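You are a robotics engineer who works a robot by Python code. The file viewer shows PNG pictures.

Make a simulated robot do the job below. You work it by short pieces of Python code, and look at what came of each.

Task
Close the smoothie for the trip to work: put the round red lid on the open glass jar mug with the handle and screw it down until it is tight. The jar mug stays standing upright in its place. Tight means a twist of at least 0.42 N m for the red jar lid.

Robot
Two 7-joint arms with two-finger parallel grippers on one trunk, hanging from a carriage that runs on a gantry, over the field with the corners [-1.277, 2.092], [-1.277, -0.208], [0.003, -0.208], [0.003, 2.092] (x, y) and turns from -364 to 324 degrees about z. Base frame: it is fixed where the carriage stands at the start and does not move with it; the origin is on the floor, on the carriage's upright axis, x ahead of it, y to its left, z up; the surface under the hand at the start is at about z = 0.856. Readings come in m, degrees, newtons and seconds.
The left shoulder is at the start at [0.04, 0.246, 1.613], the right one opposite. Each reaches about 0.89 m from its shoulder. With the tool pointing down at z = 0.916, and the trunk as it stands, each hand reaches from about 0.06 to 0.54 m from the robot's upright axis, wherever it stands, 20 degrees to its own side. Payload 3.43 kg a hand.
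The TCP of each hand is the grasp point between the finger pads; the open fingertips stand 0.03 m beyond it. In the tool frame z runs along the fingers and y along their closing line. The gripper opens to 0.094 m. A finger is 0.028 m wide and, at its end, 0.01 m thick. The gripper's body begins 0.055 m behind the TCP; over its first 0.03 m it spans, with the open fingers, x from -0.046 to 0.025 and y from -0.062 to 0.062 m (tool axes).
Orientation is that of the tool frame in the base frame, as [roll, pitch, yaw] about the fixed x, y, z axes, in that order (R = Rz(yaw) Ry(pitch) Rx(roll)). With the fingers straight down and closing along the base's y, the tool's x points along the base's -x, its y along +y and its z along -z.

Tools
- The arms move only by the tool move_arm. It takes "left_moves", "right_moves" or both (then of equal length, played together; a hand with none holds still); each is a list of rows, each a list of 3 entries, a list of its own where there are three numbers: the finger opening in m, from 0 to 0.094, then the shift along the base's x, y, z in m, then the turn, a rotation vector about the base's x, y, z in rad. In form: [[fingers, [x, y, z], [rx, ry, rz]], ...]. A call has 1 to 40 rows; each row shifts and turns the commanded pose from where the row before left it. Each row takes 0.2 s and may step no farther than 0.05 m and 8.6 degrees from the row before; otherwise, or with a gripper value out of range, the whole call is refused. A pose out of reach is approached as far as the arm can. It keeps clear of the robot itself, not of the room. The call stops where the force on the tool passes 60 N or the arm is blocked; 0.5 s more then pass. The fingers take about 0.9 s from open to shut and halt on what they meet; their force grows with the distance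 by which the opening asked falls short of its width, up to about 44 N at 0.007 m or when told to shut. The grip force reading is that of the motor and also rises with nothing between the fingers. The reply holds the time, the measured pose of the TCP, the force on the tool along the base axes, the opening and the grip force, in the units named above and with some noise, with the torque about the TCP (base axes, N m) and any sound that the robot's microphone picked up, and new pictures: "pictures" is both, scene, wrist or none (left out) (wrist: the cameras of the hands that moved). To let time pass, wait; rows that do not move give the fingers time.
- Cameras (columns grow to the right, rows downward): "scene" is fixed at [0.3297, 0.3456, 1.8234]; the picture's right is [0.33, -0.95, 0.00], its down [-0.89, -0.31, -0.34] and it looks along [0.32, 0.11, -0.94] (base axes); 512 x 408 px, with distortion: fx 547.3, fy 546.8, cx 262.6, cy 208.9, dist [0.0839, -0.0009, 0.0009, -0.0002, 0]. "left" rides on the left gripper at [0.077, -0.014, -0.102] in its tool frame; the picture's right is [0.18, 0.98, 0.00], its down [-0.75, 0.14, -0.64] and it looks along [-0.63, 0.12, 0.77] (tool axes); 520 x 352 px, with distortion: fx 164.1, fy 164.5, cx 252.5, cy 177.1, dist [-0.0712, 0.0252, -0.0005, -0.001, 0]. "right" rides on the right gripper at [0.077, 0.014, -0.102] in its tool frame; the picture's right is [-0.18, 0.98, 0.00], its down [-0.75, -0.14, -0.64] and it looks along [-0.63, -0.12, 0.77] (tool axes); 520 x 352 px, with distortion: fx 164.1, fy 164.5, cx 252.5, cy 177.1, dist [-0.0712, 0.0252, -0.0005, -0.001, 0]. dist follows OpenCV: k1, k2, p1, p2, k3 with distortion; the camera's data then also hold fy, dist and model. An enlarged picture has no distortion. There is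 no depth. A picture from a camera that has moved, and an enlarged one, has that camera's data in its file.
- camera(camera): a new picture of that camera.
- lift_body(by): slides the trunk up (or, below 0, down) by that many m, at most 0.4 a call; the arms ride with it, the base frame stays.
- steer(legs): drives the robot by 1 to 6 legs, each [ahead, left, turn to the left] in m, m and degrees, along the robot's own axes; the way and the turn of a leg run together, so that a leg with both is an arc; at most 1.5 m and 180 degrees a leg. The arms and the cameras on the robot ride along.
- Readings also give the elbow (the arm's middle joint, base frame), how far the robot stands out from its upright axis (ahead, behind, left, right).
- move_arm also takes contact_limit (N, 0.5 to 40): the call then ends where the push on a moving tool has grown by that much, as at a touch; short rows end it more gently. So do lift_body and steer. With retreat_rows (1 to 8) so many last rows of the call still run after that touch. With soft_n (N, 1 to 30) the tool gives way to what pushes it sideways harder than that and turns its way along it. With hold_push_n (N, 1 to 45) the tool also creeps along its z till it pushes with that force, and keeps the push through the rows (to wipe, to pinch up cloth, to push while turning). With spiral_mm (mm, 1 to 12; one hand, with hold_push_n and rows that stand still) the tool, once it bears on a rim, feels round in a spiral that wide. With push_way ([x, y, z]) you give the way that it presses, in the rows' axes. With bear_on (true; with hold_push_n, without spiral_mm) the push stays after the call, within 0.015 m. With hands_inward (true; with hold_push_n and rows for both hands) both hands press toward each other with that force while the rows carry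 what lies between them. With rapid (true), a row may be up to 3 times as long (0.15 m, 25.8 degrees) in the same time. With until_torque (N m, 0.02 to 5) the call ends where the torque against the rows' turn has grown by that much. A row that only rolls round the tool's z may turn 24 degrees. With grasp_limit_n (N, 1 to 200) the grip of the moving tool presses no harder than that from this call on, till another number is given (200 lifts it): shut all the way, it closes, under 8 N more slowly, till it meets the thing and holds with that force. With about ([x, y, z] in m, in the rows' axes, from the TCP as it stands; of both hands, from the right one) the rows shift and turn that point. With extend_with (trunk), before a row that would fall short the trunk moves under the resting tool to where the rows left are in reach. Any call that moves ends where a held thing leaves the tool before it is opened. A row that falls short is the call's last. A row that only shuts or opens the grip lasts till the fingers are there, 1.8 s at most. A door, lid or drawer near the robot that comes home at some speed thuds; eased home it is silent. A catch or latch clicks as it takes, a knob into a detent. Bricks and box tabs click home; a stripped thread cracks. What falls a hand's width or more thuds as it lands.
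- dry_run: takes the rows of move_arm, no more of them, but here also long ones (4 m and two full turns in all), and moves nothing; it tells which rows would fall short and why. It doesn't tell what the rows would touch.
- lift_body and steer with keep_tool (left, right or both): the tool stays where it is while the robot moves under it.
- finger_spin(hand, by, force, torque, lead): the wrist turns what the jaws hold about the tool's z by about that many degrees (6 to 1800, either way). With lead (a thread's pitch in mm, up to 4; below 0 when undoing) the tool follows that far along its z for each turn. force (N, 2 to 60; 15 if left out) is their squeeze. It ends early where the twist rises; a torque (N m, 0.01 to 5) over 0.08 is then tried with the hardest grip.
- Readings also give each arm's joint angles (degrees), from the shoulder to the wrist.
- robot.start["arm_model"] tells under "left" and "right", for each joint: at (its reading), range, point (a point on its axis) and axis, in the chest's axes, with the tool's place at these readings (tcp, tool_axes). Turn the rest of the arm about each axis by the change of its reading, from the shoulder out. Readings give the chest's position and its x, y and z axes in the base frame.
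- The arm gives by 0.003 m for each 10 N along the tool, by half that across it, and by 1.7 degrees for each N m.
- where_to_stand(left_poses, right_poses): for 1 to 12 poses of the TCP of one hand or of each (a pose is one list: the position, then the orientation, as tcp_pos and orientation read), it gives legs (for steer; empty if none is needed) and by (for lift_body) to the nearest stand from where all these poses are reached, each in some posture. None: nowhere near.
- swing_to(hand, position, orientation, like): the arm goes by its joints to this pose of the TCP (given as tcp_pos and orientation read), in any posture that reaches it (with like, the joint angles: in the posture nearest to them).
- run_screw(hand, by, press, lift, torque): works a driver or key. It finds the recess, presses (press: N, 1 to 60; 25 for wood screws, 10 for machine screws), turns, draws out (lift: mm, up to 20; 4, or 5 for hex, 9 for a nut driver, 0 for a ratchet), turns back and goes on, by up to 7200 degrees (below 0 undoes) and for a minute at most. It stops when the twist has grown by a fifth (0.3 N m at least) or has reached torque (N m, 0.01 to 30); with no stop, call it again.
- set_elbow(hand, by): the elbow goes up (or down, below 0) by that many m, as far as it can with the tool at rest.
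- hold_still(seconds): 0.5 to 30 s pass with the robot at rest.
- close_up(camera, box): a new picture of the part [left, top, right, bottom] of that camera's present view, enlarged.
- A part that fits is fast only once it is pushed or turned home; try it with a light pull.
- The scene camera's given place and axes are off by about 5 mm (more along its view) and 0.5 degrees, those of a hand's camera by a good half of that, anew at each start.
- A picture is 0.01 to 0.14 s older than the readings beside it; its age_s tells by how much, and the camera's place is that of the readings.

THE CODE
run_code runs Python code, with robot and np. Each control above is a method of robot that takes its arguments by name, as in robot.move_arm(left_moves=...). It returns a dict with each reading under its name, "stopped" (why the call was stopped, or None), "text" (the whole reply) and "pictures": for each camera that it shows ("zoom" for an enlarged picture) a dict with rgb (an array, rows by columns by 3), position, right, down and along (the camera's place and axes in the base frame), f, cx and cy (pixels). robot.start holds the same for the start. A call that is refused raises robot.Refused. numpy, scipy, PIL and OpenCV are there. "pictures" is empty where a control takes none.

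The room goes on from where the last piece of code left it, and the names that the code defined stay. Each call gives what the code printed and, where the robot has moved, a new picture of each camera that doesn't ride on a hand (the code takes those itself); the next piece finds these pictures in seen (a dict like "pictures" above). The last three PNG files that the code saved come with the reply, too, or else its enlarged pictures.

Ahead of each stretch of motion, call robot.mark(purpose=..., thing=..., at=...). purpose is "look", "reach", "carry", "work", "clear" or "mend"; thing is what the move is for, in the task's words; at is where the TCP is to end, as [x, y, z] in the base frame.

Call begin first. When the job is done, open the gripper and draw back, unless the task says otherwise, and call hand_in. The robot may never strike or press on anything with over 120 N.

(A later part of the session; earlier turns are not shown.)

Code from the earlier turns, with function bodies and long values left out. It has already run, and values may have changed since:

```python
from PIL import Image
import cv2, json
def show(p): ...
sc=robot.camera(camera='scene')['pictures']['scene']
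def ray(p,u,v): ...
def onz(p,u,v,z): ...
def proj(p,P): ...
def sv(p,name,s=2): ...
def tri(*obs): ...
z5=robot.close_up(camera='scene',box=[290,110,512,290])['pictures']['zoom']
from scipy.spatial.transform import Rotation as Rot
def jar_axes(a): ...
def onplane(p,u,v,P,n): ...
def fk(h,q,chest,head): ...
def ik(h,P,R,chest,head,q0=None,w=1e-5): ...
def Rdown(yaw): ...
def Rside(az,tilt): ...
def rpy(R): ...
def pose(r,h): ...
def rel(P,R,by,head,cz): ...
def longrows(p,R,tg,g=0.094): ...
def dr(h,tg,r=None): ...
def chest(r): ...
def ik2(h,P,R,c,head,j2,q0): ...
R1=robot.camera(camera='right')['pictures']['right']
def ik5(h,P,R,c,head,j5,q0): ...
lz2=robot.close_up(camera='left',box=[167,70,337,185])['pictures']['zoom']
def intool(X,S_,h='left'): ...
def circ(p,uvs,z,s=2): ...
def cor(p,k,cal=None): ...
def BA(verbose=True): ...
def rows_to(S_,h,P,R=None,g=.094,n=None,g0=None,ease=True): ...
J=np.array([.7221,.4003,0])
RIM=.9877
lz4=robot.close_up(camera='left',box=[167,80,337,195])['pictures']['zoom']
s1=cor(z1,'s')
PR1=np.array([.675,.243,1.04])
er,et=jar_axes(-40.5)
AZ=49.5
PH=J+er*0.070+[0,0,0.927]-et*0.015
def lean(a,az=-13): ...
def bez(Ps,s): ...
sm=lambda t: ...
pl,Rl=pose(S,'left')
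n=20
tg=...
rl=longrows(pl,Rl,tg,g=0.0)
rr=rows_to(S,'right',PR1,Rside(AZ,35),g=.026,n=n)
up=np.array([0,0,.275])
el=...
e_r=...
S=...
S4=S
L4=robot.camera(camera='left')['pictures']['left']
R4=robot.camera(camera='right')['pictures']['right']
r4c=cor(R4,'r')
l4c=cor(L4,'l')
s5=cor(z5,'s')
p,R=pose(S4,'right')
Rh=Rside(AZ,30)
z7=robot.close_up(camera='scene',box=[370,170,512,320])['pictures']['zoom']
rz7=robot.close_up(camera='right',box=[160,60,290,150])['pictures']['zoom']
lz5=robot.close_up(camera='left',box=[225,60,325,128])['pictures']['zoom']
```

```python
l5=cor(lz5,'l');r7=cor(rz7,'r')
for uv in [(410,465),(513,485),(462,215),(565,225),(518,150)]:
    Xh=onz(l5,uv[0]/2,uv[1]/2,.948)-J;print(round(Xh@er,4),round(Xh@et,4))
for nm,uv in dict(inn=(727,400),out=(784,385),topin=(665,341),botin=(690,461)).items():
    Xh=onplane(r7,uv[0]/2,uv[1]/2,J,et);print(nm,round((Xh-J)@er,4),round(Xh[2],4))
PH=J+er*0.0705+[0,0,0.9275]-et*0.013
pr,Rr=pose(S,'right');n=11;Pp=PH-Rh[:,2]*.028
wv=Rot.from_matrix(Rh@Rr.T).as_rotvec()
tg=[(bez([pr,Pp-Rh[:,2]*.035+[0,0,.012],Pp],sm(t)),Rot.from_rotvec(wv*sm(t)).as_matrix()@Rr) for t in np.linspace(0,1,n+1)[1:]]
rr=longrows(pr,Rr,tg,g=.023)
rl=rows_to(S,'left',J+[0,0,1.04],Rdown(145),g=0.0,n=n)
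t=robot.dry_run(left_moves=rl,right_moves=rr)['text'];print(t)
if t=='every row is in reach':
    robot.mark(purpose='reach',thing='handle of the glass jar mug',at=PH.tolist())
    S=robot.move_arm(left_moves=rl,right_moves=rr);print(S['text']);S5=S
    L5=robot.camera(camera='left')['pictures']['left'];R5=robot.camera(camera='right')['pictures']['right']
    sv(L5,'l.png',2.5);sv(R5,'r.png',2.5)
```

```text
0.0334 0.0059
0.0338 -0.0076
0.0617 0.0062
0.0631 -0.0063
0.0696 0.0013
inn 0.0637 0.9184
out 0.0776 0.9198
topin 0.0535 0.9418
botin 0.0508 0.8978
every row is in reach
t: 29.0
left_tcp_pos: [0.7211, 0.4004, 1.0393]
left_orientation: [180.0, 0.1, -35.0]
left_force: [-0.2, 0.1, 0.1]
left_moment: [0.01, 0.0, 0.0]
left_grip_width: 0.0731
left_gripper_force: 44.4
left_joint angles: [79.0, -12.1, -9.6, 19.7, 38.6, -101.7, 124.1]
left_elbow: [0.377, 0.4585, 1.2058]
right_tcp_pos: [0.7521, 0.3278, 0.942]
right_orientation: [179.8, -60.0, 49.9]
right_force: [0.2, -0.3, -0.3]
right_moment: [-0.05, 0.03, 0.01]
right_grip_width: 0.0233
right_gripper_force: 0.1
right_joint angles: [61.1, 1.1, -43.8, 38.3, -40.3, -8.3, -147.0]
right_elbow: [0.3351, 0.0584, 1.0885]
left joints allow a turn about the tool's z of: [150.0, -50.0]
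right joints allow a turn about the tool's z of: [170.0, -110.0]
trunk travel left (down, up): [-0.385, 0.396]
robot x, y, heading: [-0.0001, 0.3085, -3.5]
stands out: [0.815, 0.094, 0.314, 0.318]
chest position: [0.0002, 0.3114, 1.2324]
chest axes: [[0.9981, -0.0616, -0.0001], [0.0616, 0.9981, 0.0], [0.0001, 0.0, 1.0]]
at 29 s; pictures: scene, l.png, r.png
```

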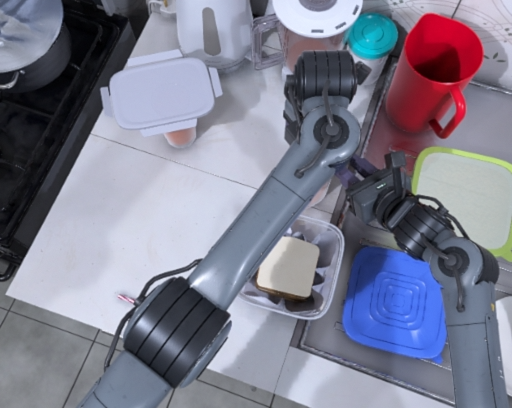

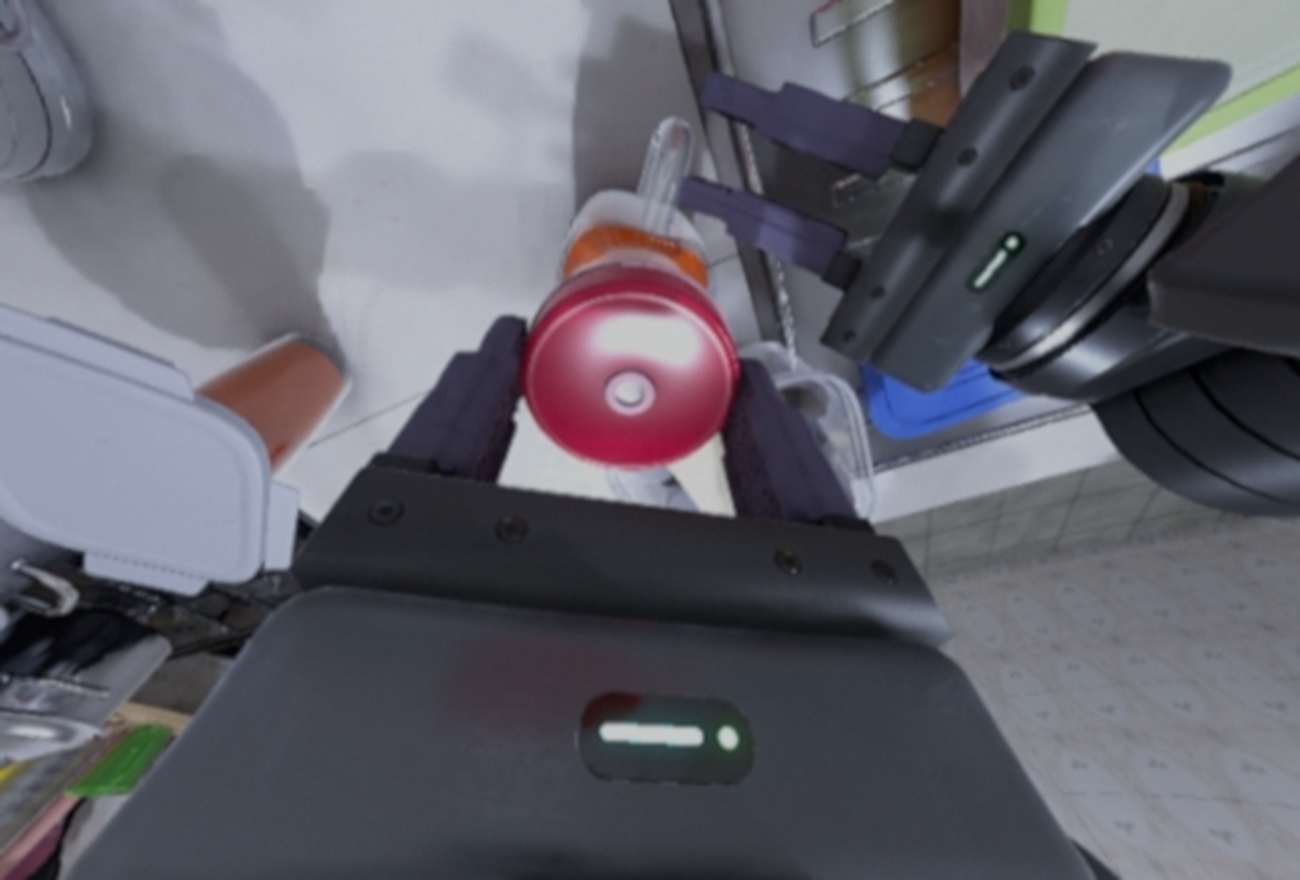

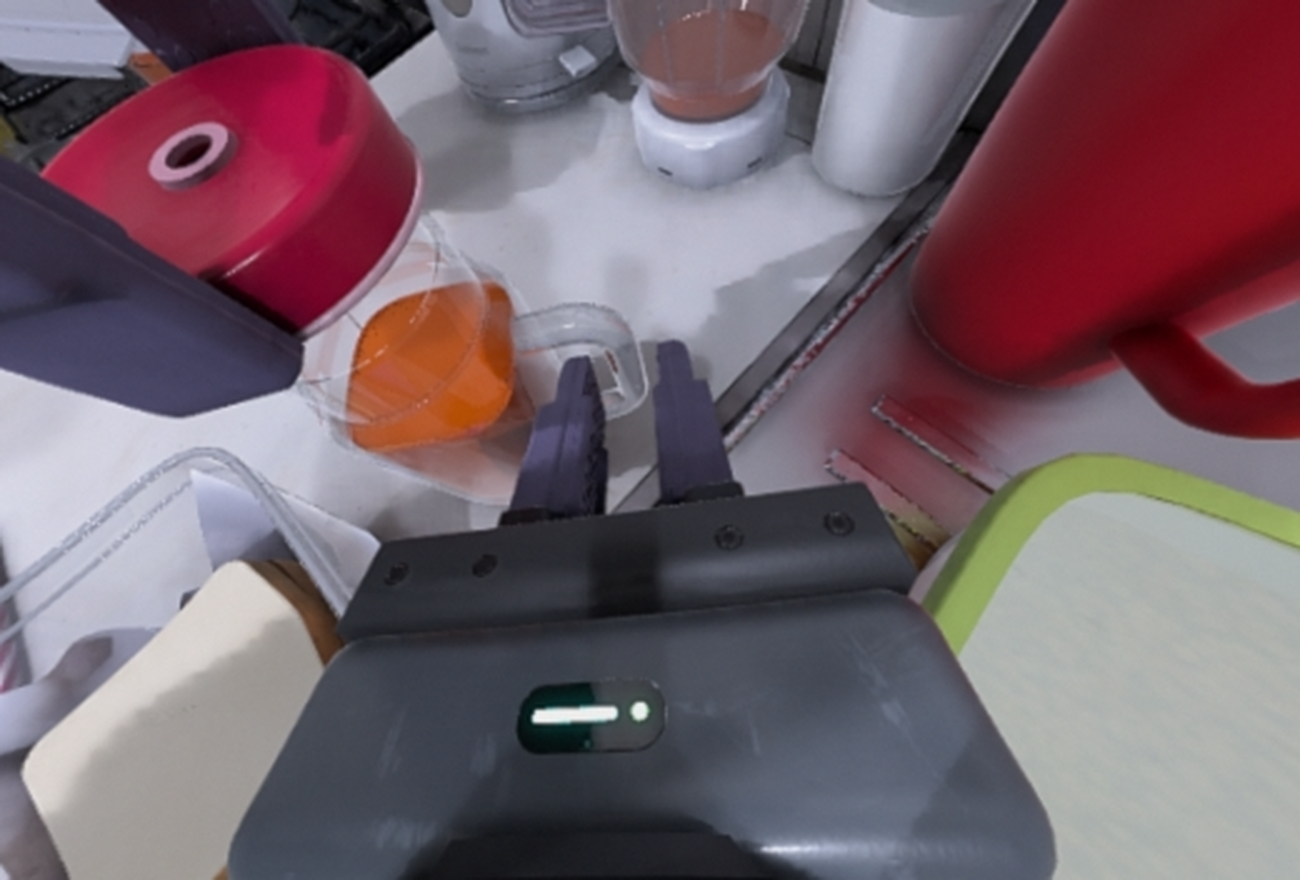

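```python
rz8=robot.close_up(camera='right',box=[190,110,300,185])['pictures']['zoom'];sv(rz8,'a.png')
rz9=robot.close_up(camera='right',box=[50,40,220,190])['pictures']['zoom']
def ring(C,r,z): 
    a=np.linspace(0,2*np.pi,73);return np.c_[C[0]+r*np.cos(a),C[1]+r*np.sin(a),np.full(73,z)]
def over(p,k,curves,name,s=2):
    im=np.array(Image.fromarray(p['rgb']).resize((int(p['rgb'].shape[1]*s),int(p['rgb'].shape[0]*s)),Image.LANCZOS))
    for P,col in curves:
        for u,v in (proj(cor(p,k),P)+.5)*s-.5:
            if abs(u)<1e4 and abs(v)<1e4: cv2.circle(im,(int(round(u)),int(round(v))),1,col,-1)
    Image.fromarray(im).save(name)
pl,Rl=pose(S,'left');C=pl+Rl@[-.0007,.0002,0]
over(rz9,'r',[(ring(J,.0324,RIM),(0,0,255)),(ring(C,.037,pl[2]-.034),(0,255,0)),(ring(C,.0045,pl[2]-.0144),(0,255,0))],'b.png',2.5)
bar=lambda r:np.array([J+er*r+[0,0,z] for z in np.linspace(.895,.94,12)])
over(rz8,'r',[(bar(.064),(0,0,255)),(bar(.077),(0,0,255))],'a.png')
z8=robot.close_up(camera='scene',box=[320,135,440,230])['pictures']['zoom'];sv(z8,'c.png')
```

```text
at 29 s; pictures: b.png, a.png, c.png
```

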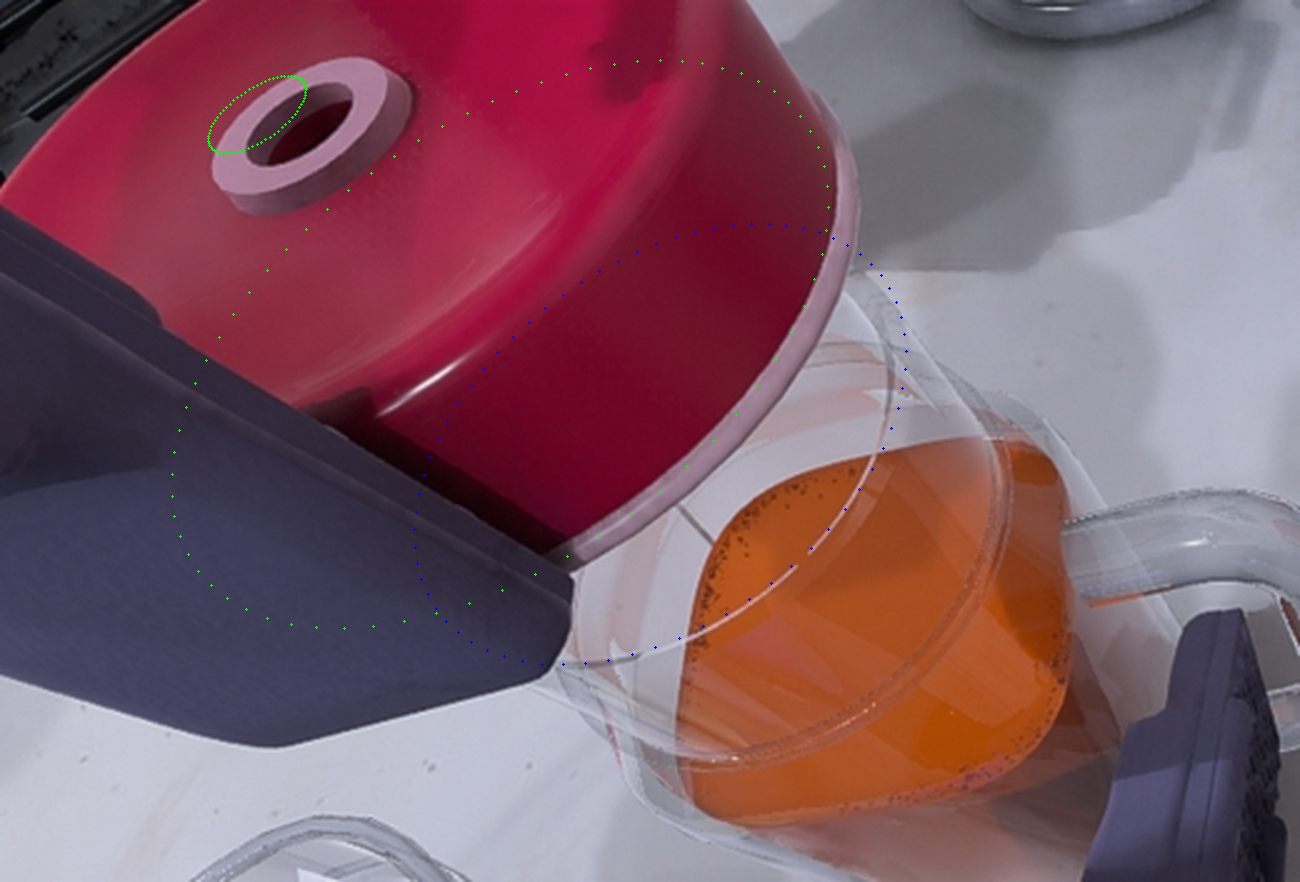

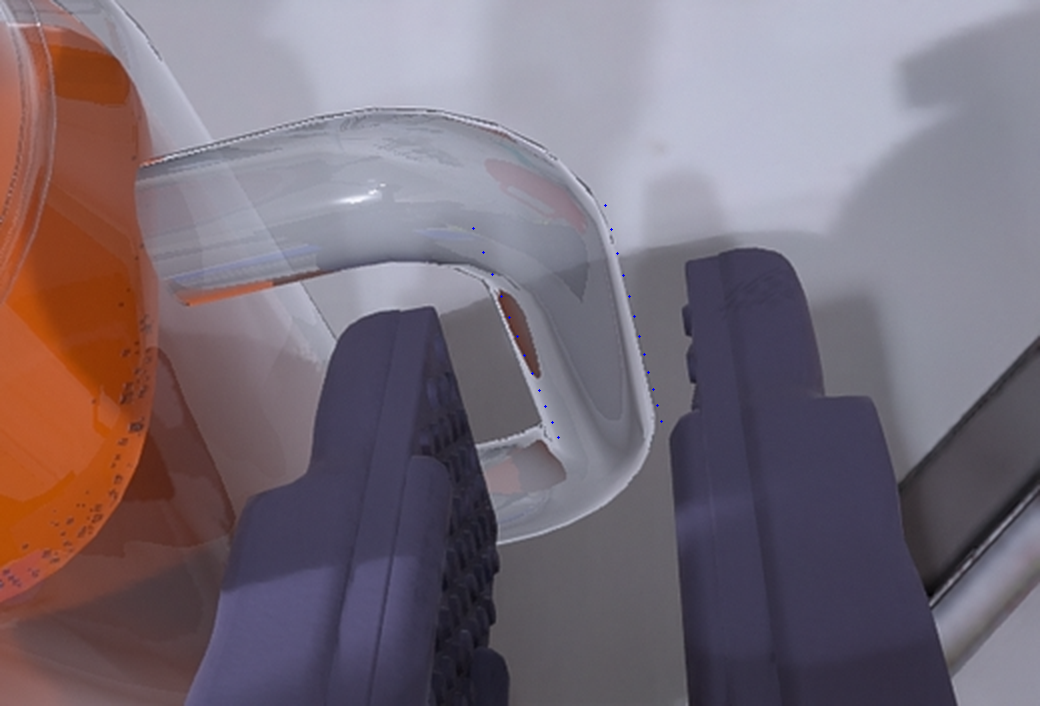

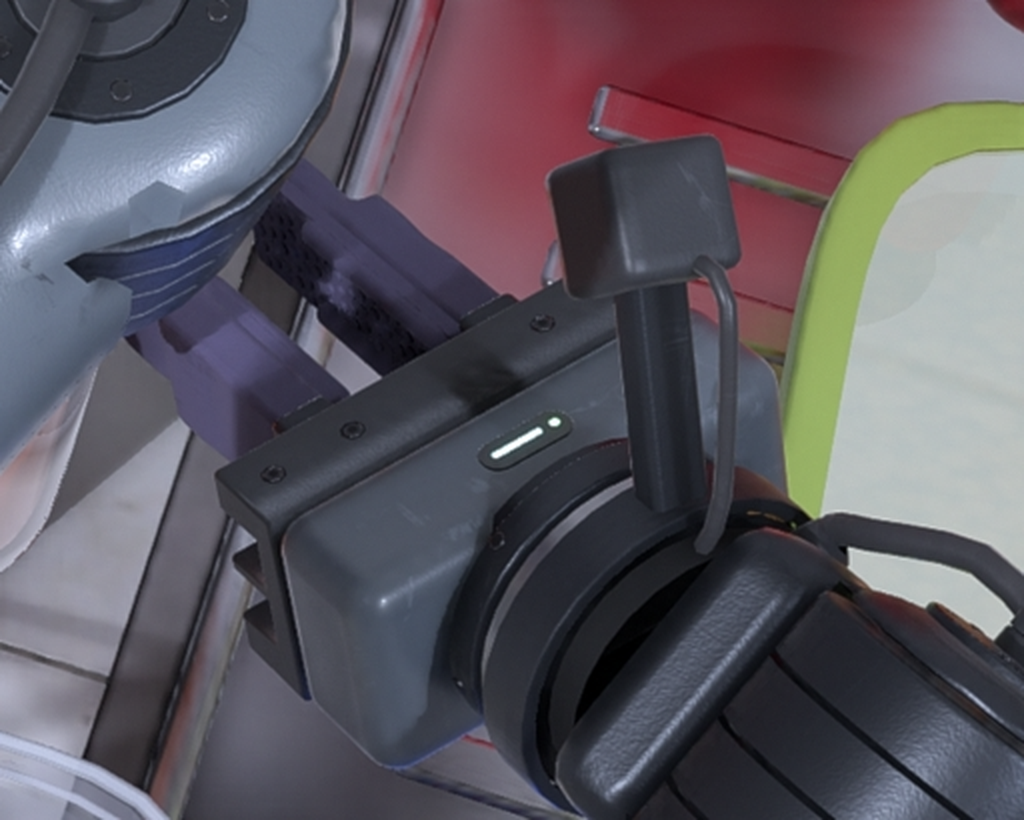

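```python
for tilt in (30,26):
    Rh=Rside(AZ,tilt);PH=J+er*0.070+[0,0,0.926]-et*0.013
    rl=longrows(*pose(S,'left'),[(J+[0,0,1.04],Rdown(145)),(J+[0,0,1.008],Rdown(145))]+[(J+[0,0,1.005],Rdown(145-30*i)) for i in range(1,14)],g=0.0)
    rr=longrows(*pose(S,'right'),[(PH,Rh)]*len(rl),g=.012)
    print(tilt,robot.dry_run(left_moves=rl,right_moves=rr)['text'])
    for t in [(-.046,.045,-.085),(-.046,.042,-.105)]: print(t,PH+Rh@t)
```

```text
30 left hand would fall short: row 15 (row 15: joint 7 at its end (1 is at the shoulder); short by 0.001 m and 22.0 degrees; another posture of the arm reaches the last pose; with extend_with the robot looks for a place from which the rows are in reach)
(-0.046, 0.045, -0.085) [0.7384 0.2423 0.9287]
(-0.046, 0.042, -0.105) [0.7248 0.231  0.9387]
26 left hand would fall short: row 15 (row 15: joint 7 at its end (1 is at the shoulder); short by 0.001 m and 22.0 degrees; another posture of the arm reaches the last pose; with extend_with the robot looks for a place from which the rows are in reach)
(-0.046, 0.045, -0.085) [0.7384 0.2423 0.9219]
(-0.046, 0.042, -0.105) [0.7244 0.2306 0.9307]
at 29 s; pictures: scene
```

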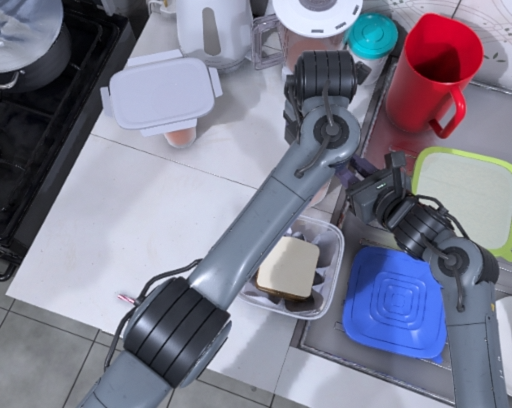

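```python
Rh=Rside(AZ,29)
robot.mark(purpose='reach',thing='handle of the glass jar mug',at=PH.tolist())
S=robot.move_arm(right_moves=rows_to(S,'right',PH,Rh,g=.023,n=5,ease=False),contact_limit=4);print(S['stopped'],S['right_tcp_pos'],S['right_force'])
if S['stopped'] is None:
    S=robot.move_arm(right_moves=[[0,[0,0,0],[0,0,0]]]);print(S['text'])
S6=S
rz10=robot.close_up(camera='right',box=[20,70,220,220])['pictures']['zoom']
lz6=robot.close_up(camera='left',box=[195,20,345,125])['pictures']['zoom']
R6=robot.camera(camera='right')['pictures']['right'];sv(R6,'r.png',2.5)
pl,Rl=pose(S,'left');C=pl+Rl@[-.0007,.0002,0]
over(rz10,'r',[(ring(J,.0324,RIM),(0,0,255)),(ring(C,.037,pl[2]-.034),(0,255,0)),(ring(C,.0045,pl[2]-.0144),(0,255,0))],'b.png',2.5)
over(lz6,'l',[(ring(J,.0324,RIM),(0,0,255)),(ring(C,.037,pl[2]-.034),(0,255,0))],'a.png',2)
```

```text
None [0.7683, 0.3413, 0.9265] [0.4, -0.5, -0.3]
t: 31.3
left_tcp_pos: [0.7211, 0.4006, 1.0394]
left_orientation: [180.0, 0.1, -35.0]
left_force: [-0.3, 0.5, -0.2]
left_mean force: [-0.11, -0.07, -0.27]
left_moment: [0.01, -0.01, -0.01]
left_grip_width: 0.0731
left_gripper_force: 44.0
left_joint angles: [79.1, -12.1, -9.7, 19.7, 38.6, -101.8, 124.1]
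left_elbow: [0.3811, 0.459, 1.1984]
right_tcp_pos: [0.7682, 0.3417, 0.9266]
right_orientation: [-179.3, -61.5, 48.7]
right_force: [-0.6, 0.9, 0.5]
right_mean force: [-0.26, 0.52, 0.02]
right_moment: [0.12, -0.07, -0.04]
right_grip_width: 0.0134
right_gripper_force: 44.4
right_joint angles: [67.5, -6.9, -47.4, 18.2, -36.4, 2.5, -150.4]
right_elbow: [0.3414, 0.1076, 1.124]
right joints allow a turn about the tool's z of: [360.0, -120.0]
trunk travel left (down, up): [-0.385, 0.396]
robot x, y, heading: [-0.0001, 0.3085, -3.5]
stands out: [0.815, 0.094, 0.314, 0.31]
chest position: [-0.0013, 0.311, 1.2326]
chest axes: [[0.9981, -0.0616, 0.0], [0.0616, 0.9981, 0.0001], [0.0, -0.0001, 1.0]]
at 31 s; pictures: scene, r.png, b.png, a.png
```

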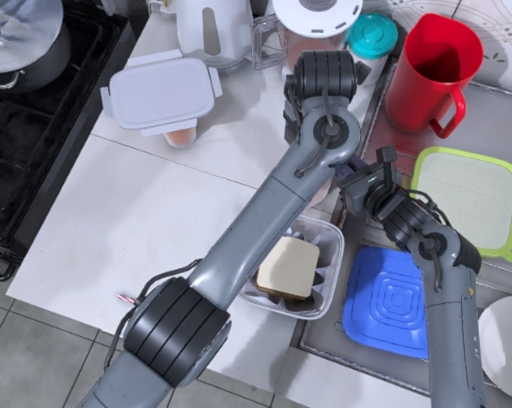

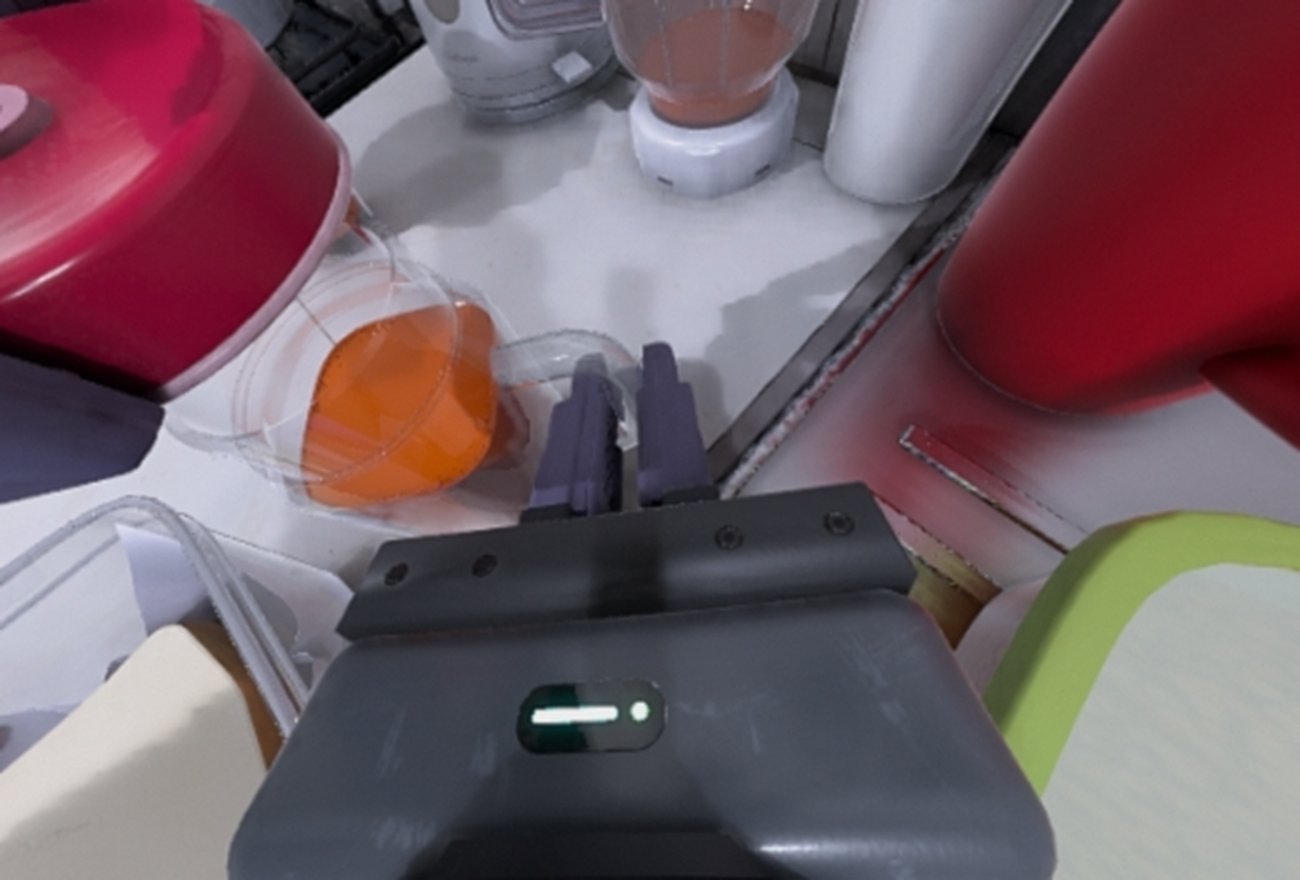

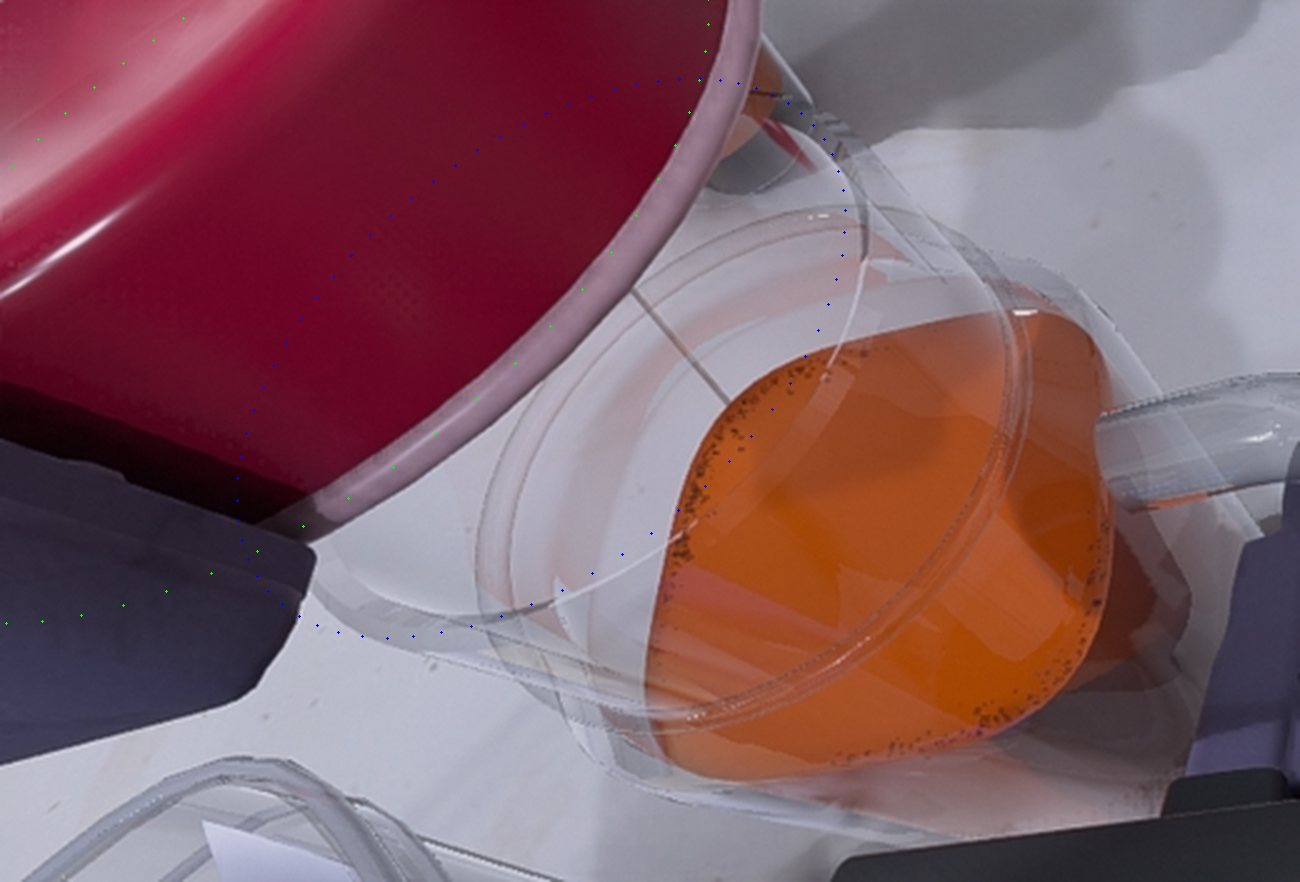

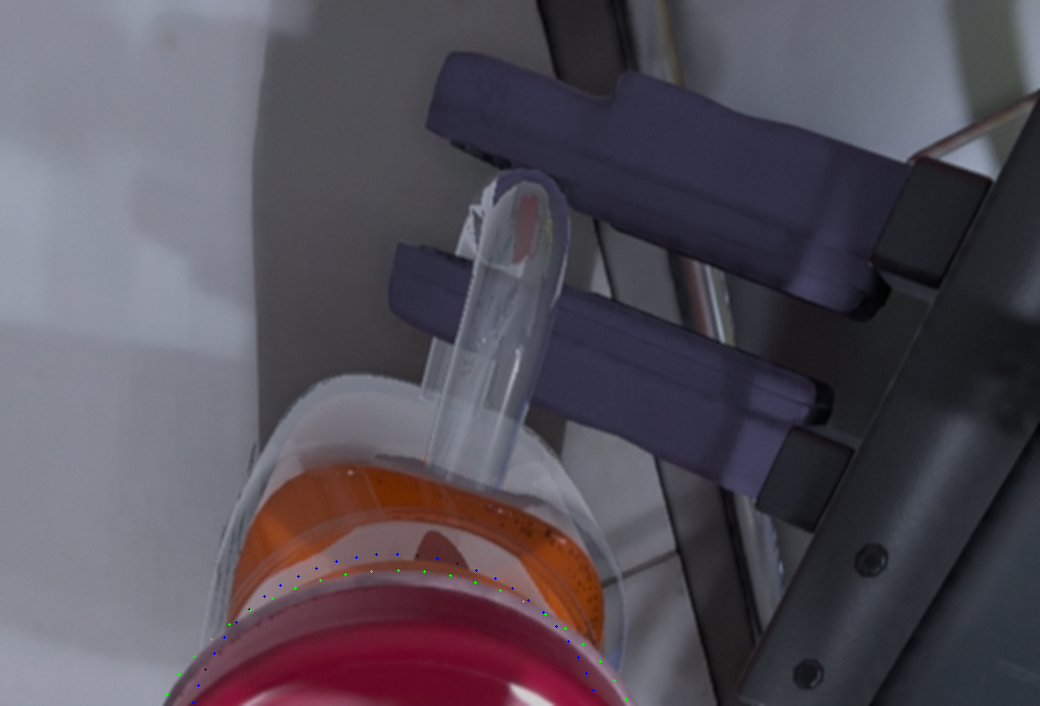

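```python
r10=cor(rz10,'r');r9=cor(rz9,'r');l6=cor(lz6,'l')
inn10=[(866,225),(861,285),(830,368),(688,530),(620,570),(550,604),(480,619),(400,611),(350,585),(842,165),(790,123)]
inn9=[(892,370),(885,430),(850,505),(790,572),(700,632),(620,660),(870,315)]
lid10=[(762,30),(735,135),(690,215),(632,290),(545,382),(430,472),(320,540)]
lid9=[(860,200),(848,275),(800,375),(740,448),(680,503),(575,572)]
for z in (.985,.9877): print('rim',z,circ(r10,inn10,z,2.5),circ(r9,inn9,z,2.5))
for z in (1.003,1.0045,1.006): print('lid',z,circ(r10,lid10,z,2.5),circ(r9,lid9,z,2.5))
for z in (1.022,1.0235,1.025): print('grom',z,circ(r9,[(250,152),(268,165),(325,137),(352,97),(333,82),(280,108)],z,2.5))
print('grom L',circ(cor(lz4,'l'),[(485,480),(553,480),(519,451),(519,508)],.8761))
print('bead L',circ(cor(lz2,'l'),[(519,148),(420,172),(352,243),(620,174),(695,255)],.857))
print('lid in left frame',C)
for uv in [(428,455),(503,485),(483,215),(568,240)]:
    Xh=onz(l6,uv[0]/2,uv[1]/2,.948)-J;print(round(Xh@er,4),round(Xh@et,4))
for uv in [(234,590),(603,600),(400,470),(520,502)]:
    Xh=onz(l6,uv[0]/2,uv[1]/2,.946)-J;print('liq',round(Xh@er,4),round(Xh@et,4))
for uv in [(355,230),(292,468),(535,520),(565,258)]:
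    Xh=onz(s1,uv[0]/2,uv[1]/2,.946)-J;print('liq before',round(Xh@er,4),round(Xh@et,4))
lz7=robot.close_up(camera='left',box=[215,80,292,130])['pictures']['zoom']
over(lz7,'l',[(ring(J,.0324,RIM),(0,0,255)),(ring(J,.0324,RIM-.02),(0,255,255))],'a.png',2.5)
```

```text
rim 0.985 (array([0.7238, 0.3989]), np.float64(0.0604), np.float64(0.0001)) (array([0.7209, 0.4001]), np.float64(0.0594), np.float64(0.0001))
rim 0.9877 (array([0.7248, 0.394 ]), np.float64(0.0577), np.float64(0.0001)) (array([0.7213, 0.3957]), np.float64(0.0573), np.float64(0.0001))
lid 1.003 (array([0.7229, 0.4038]), np.float64(0.0779), np.float64(0.0001)) (array([0.7223, 0.4023]), np.float64(0.0766), np.float64(0.0))
lid 1.0045 (array([0.7237, 0.3997]), np.float64(0.0751), np.float64(0.0001)) (array([0.7225, 0.3991]), np.float64(0.0747), np.float64(0.0))
lid 1.006 (array([0.7245, 0.3956]), np.float64(0.0723), np.float64(0.0001)) (array([0.7227, 0.3959]), np.float64(0.0728), np.float64(0.0))
grom 1.022 (array([0.7219, 0.4039]), np.float64(0.0097), np.float64(0.0002))
grom 1.0235 (array([0.7223, 0.3991]), np.float64(0.0094), np.float64(0.0002))
grom 1.025 (array([0.7226, 0.3944]), np.float64(0.009), np.float64(0.0002))
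grom L (array([0.5841, 0.5949]), np.float64(0.0094), np.float64(0.0))
bead L (array([0.5836, 0.5929]), np.float64(0.0731), np.float64(0.0001))
lid in left frame [0.7204 0.4008 1.0394]
0.037 0.0051
0.0362 -0.0082
0.0686 0.0065
0.0694 -0.0064
liq 0.0065 0.032
liq 0.0233 -0.0321
liq 0.0332 0.0088
liq 0.0342 -0.0122
liq before 0.0023 0.035
liq before -0.0339 -0.0015
liq before 0.0004 -0.0337
liq before 0.0343 0.0096
at 31 s; pictures: a.png
```

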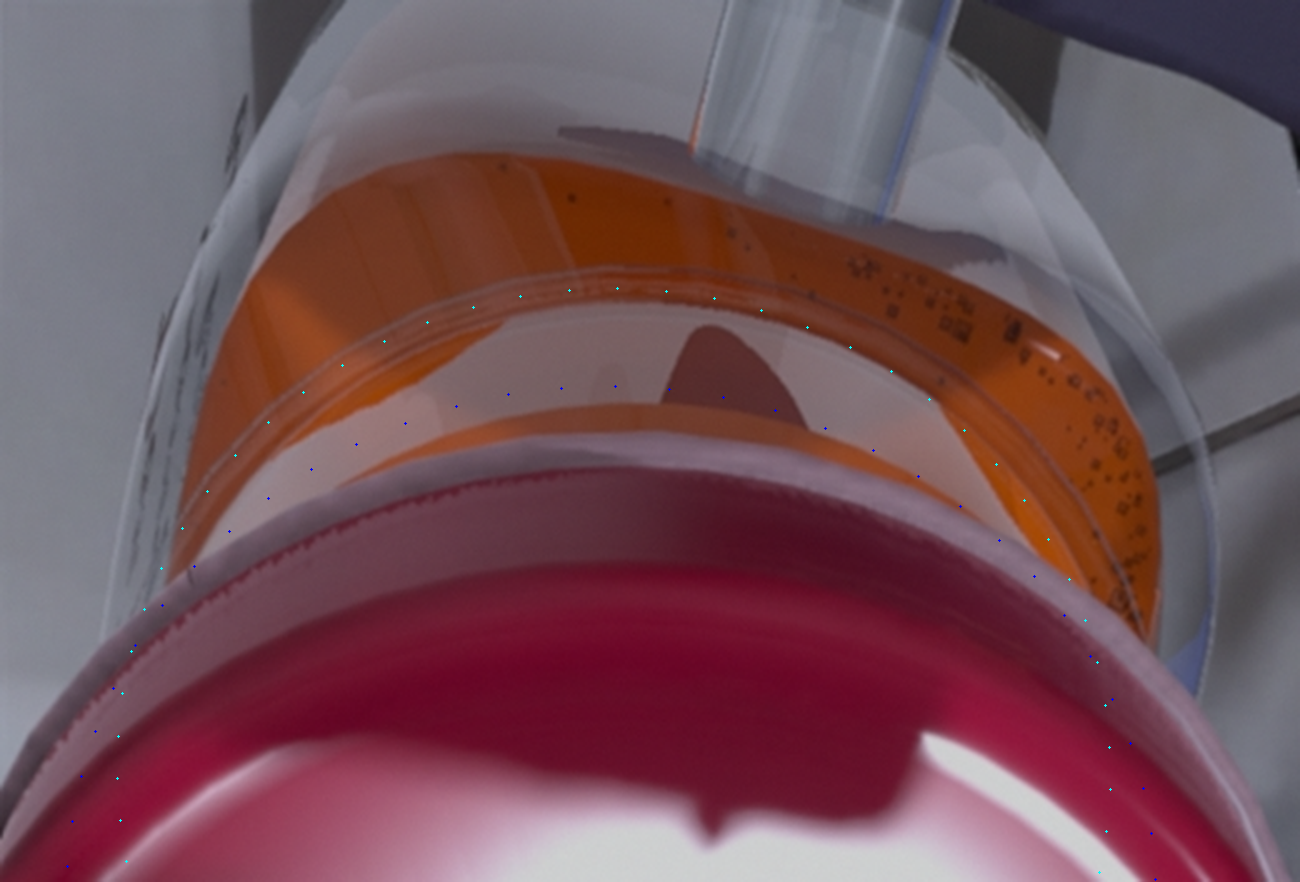

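```python
pr,Rr=pose(S,'right');r6c=cor(R6,'r')
for uv in [(380,541),(336,630)]:
    Xc=onplane(r6c,uv[0]/2.5,uv[1]/2.5,pr+Rr[:,0]*.0233,Rr[:,0]);d=Xc-[.7225,.398,0];print(intool(Xc,S,'right'),Xc,np.hypot(*d[:2]),np.degrees(np.arctan2(d[1],d[0])))
Xc=onz(l6,738/2,692/2,.974);d=Xc-[.7212,.3994,0];print(Xc,np.hypot(*d[:2]))
Z=[0,0,0]
rows=[[0,[.0002,-.0007,-.005],Z],[0,[0,-.0005,-.005],Z],[0,[0,0,-.005],Z]]+[[0,[0,0,-.0025],Z]]*9
robot.mark(purpose='carry',thing='round red lid',at=[.7213,.3994,1.009])
S=robot.move_arm(left_moves=rows,contact_limit=4);print(S['text']);S7=S
rz11=robot.close_up(camera='right',box=[20,70,220,220])['pictures']['zoom'];sv(rz11,'a.png',2.5)
L7=robot.camera(camera='left')['pictures']['left'];sv(L7,'l.png',2.5)
```

```text
[ 0.0233 -0.0442 -0.0562] [0.7099 0.3413 0.9742] 0.05805123032913424 -102.5248727057652
[ 0.0233 -0.0433 -0.0742] [0.7004 0.3287 0.9827] 0.07278404462898377 -107.7016381598152
[0.706  0.3463 0.974 ] 0.05524565755883827
t: 33.4
left_tcp_pos: [0.7216, 0.3991, 1.0192]
left_orientation: [180.0, 0.1, -35.0]
left_force: [0.6, -1.1, 0.0]
left_moment: [0.04, 0.0, 0.0]
left_grip_width: 0.0731
left_gripper_force: 43.9
left_joint angles: [77.9, -12.3, -8.2, 18.9, 37.2, -99.1, 125.4]
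left_elbow: [0.3797, 0.4591, 1.1928]
right_tcp_pos: [0.7683, 0.3416, 0.9265]
right_orientation: [-179.3, -61.5, 48.7]
right_force: [-0.5, 1.3, -0.1]
right_moment: [0.1, 0.01, -0.01]
right_grip_width: 0.0134
right_gripper_force: 43.7
right_joint angles: [67.5, -6.9, -47.4, 18.1, -36.4, 2.6, -150.4]
right_elbow: [0.3414, 0.1076, 1.124]
left joints allow a turn about the tool's z of: [360.0, -50.0]
trunk travel left (down, up): [-0.385, 0.396]
robot x, y, heading: [-0.0001, 0.3085, -3.5]
stands out: [0.816, 0.094, 0.315, 0.31]
chest position: [-0.0013, 0.311, 1.2326]
chest axes: [[0.9981, -0.0616, 0.0], [0.0616, 0.9981, 0.0001], [0.0, -0.0001, 1.0]]
stopped in row 8 (left hand): the force on the tool changed by as much as was asked; the commanded pose now lies on the row's line, as far along as the tool got
at 33 s; pictures: scene, a.png, l.png
```

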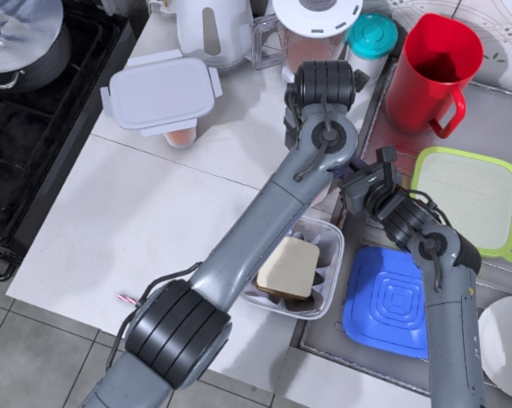

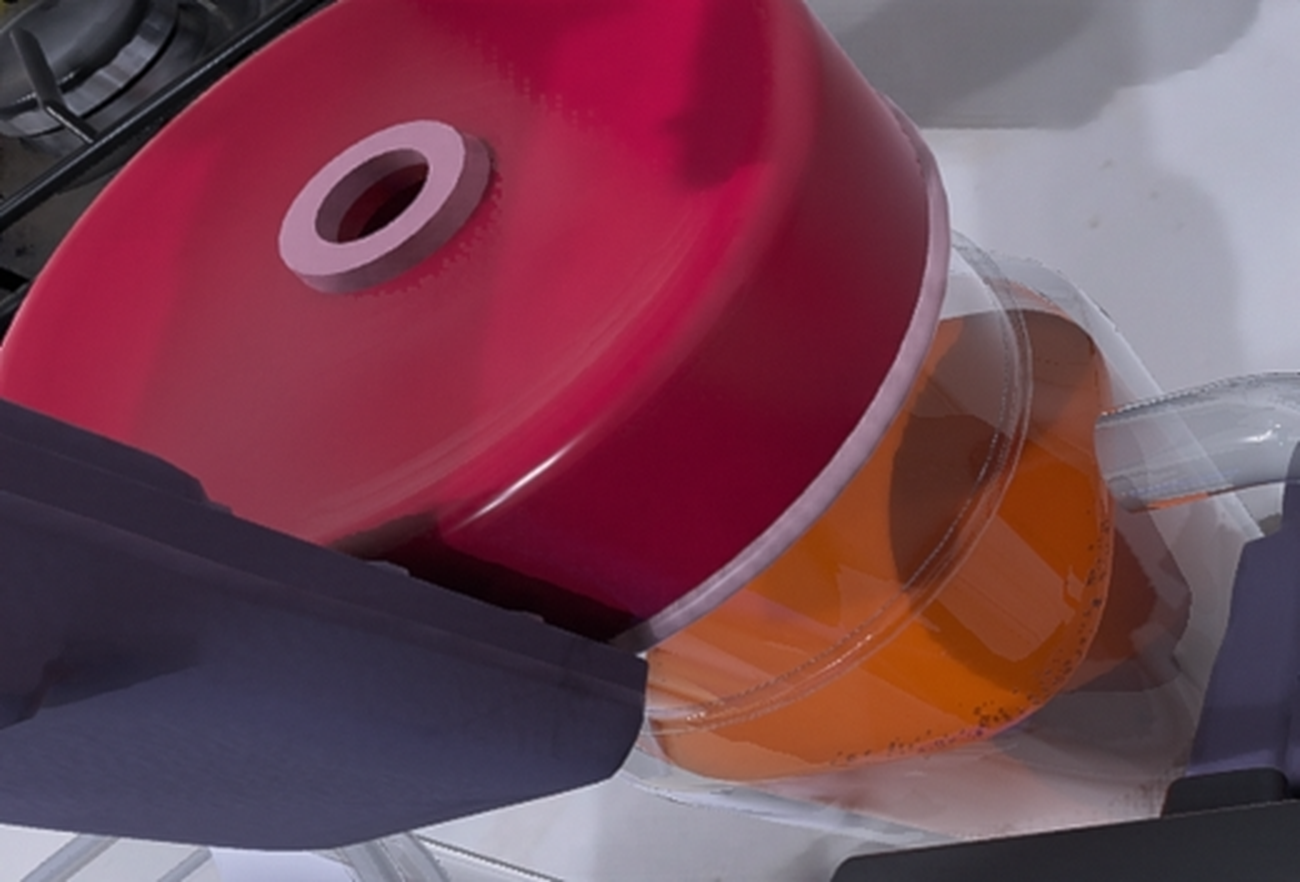

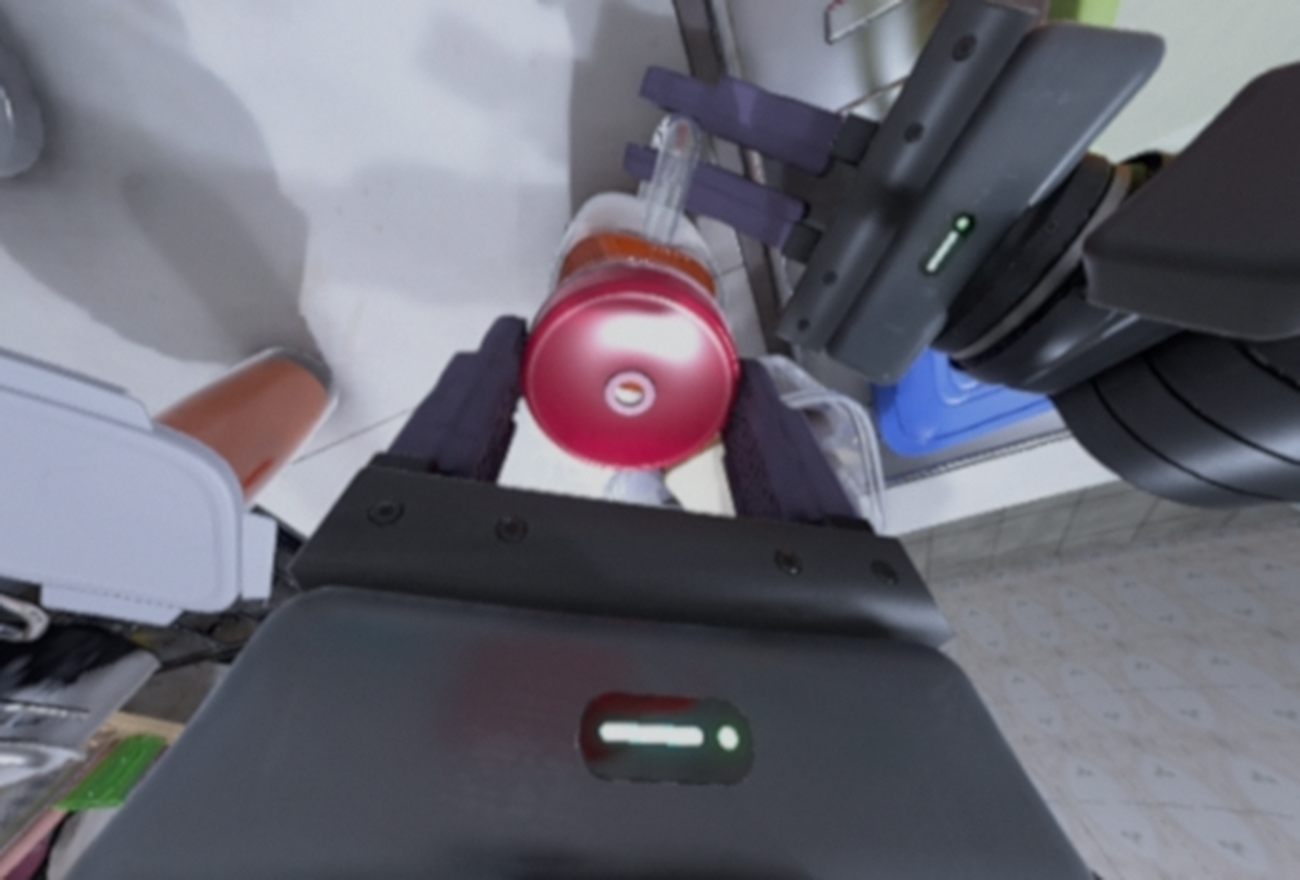

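```python
r11=cor(rz11,'r')
lid11=[(950,230),(938,320),(895,420),(830,505),(755,577),(650,648)]
g11=[(316,220),(335,243),(390,224),(427,172),(405,150),(350,172)]
neck=[(1030,385),(1005,490),(945,580),(850,665),(760,715),(660,735),(480,590),(475,540),(520,420),(660,280),(830,203),(985,260)]
for z in (.983,.9845,.986): print('lid',z,circ(r11,lid11,z,2.5))
for z in (1.002,1.0035,1.005): print('grom',z,circ(r11,g11,z,2.5))
for z in (.963,.966,.969): print('neck',z,circ(r10,neck,z,2.5))
lz8=robot.close_up(camera='left',box=[167,80,337,195])['pictures']['zoom'];sv(lz8,'a.png')
lz9=robot.close_up(camera='left',box=[215,80,292,130])['pictures']['zoom']
pl,Rl=pose(S,'left');C=pl+Rl@[-.0007,.0002,0]
over(lz9,'l',[(ring(C,.037,pl[2]-.034),(0,255,0)),(ring(C,.0345,.966),(0,255,255))],'b.png',2.5)
```

```text
lid 0.983 (array([0.7243, 0.399 ]), np.float64(0.0752), np.float64(0.0001))
lid 0.9845 (array([0.7248, 0.3964]), np.float64(0.0734), np.float64(0.0001))
lid 0.986 (array([0.7253, 0.3937]), np.float64(0.0716), np.float64(0.0001))
grom 1.002 (array([0.7236, 0.4004]), np.float64(0.0102), np.float64(0.0001))
grom 1.0035 (array([0.7244, 0.3965]), np.float64(0.0098), np.float64(0.0001))
grom 1.005 (array([0.7252, 0.3926]), np.float64(0.0095), np.float64(0.0001))
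neck 0.963 (array([0.723 , 0.4026]), np.float64(0.0742), np.float64(0.0005))
neck 0.966 (array([0.7239, 0.3985]), np.float64(0.0715), np.float64(0.0005))
neck 0.969 (array([0.7247, 0.3943]), np.float64(0.0688), np.float64(0.0005))
at 33 s; pictures: a.png, b.png
```

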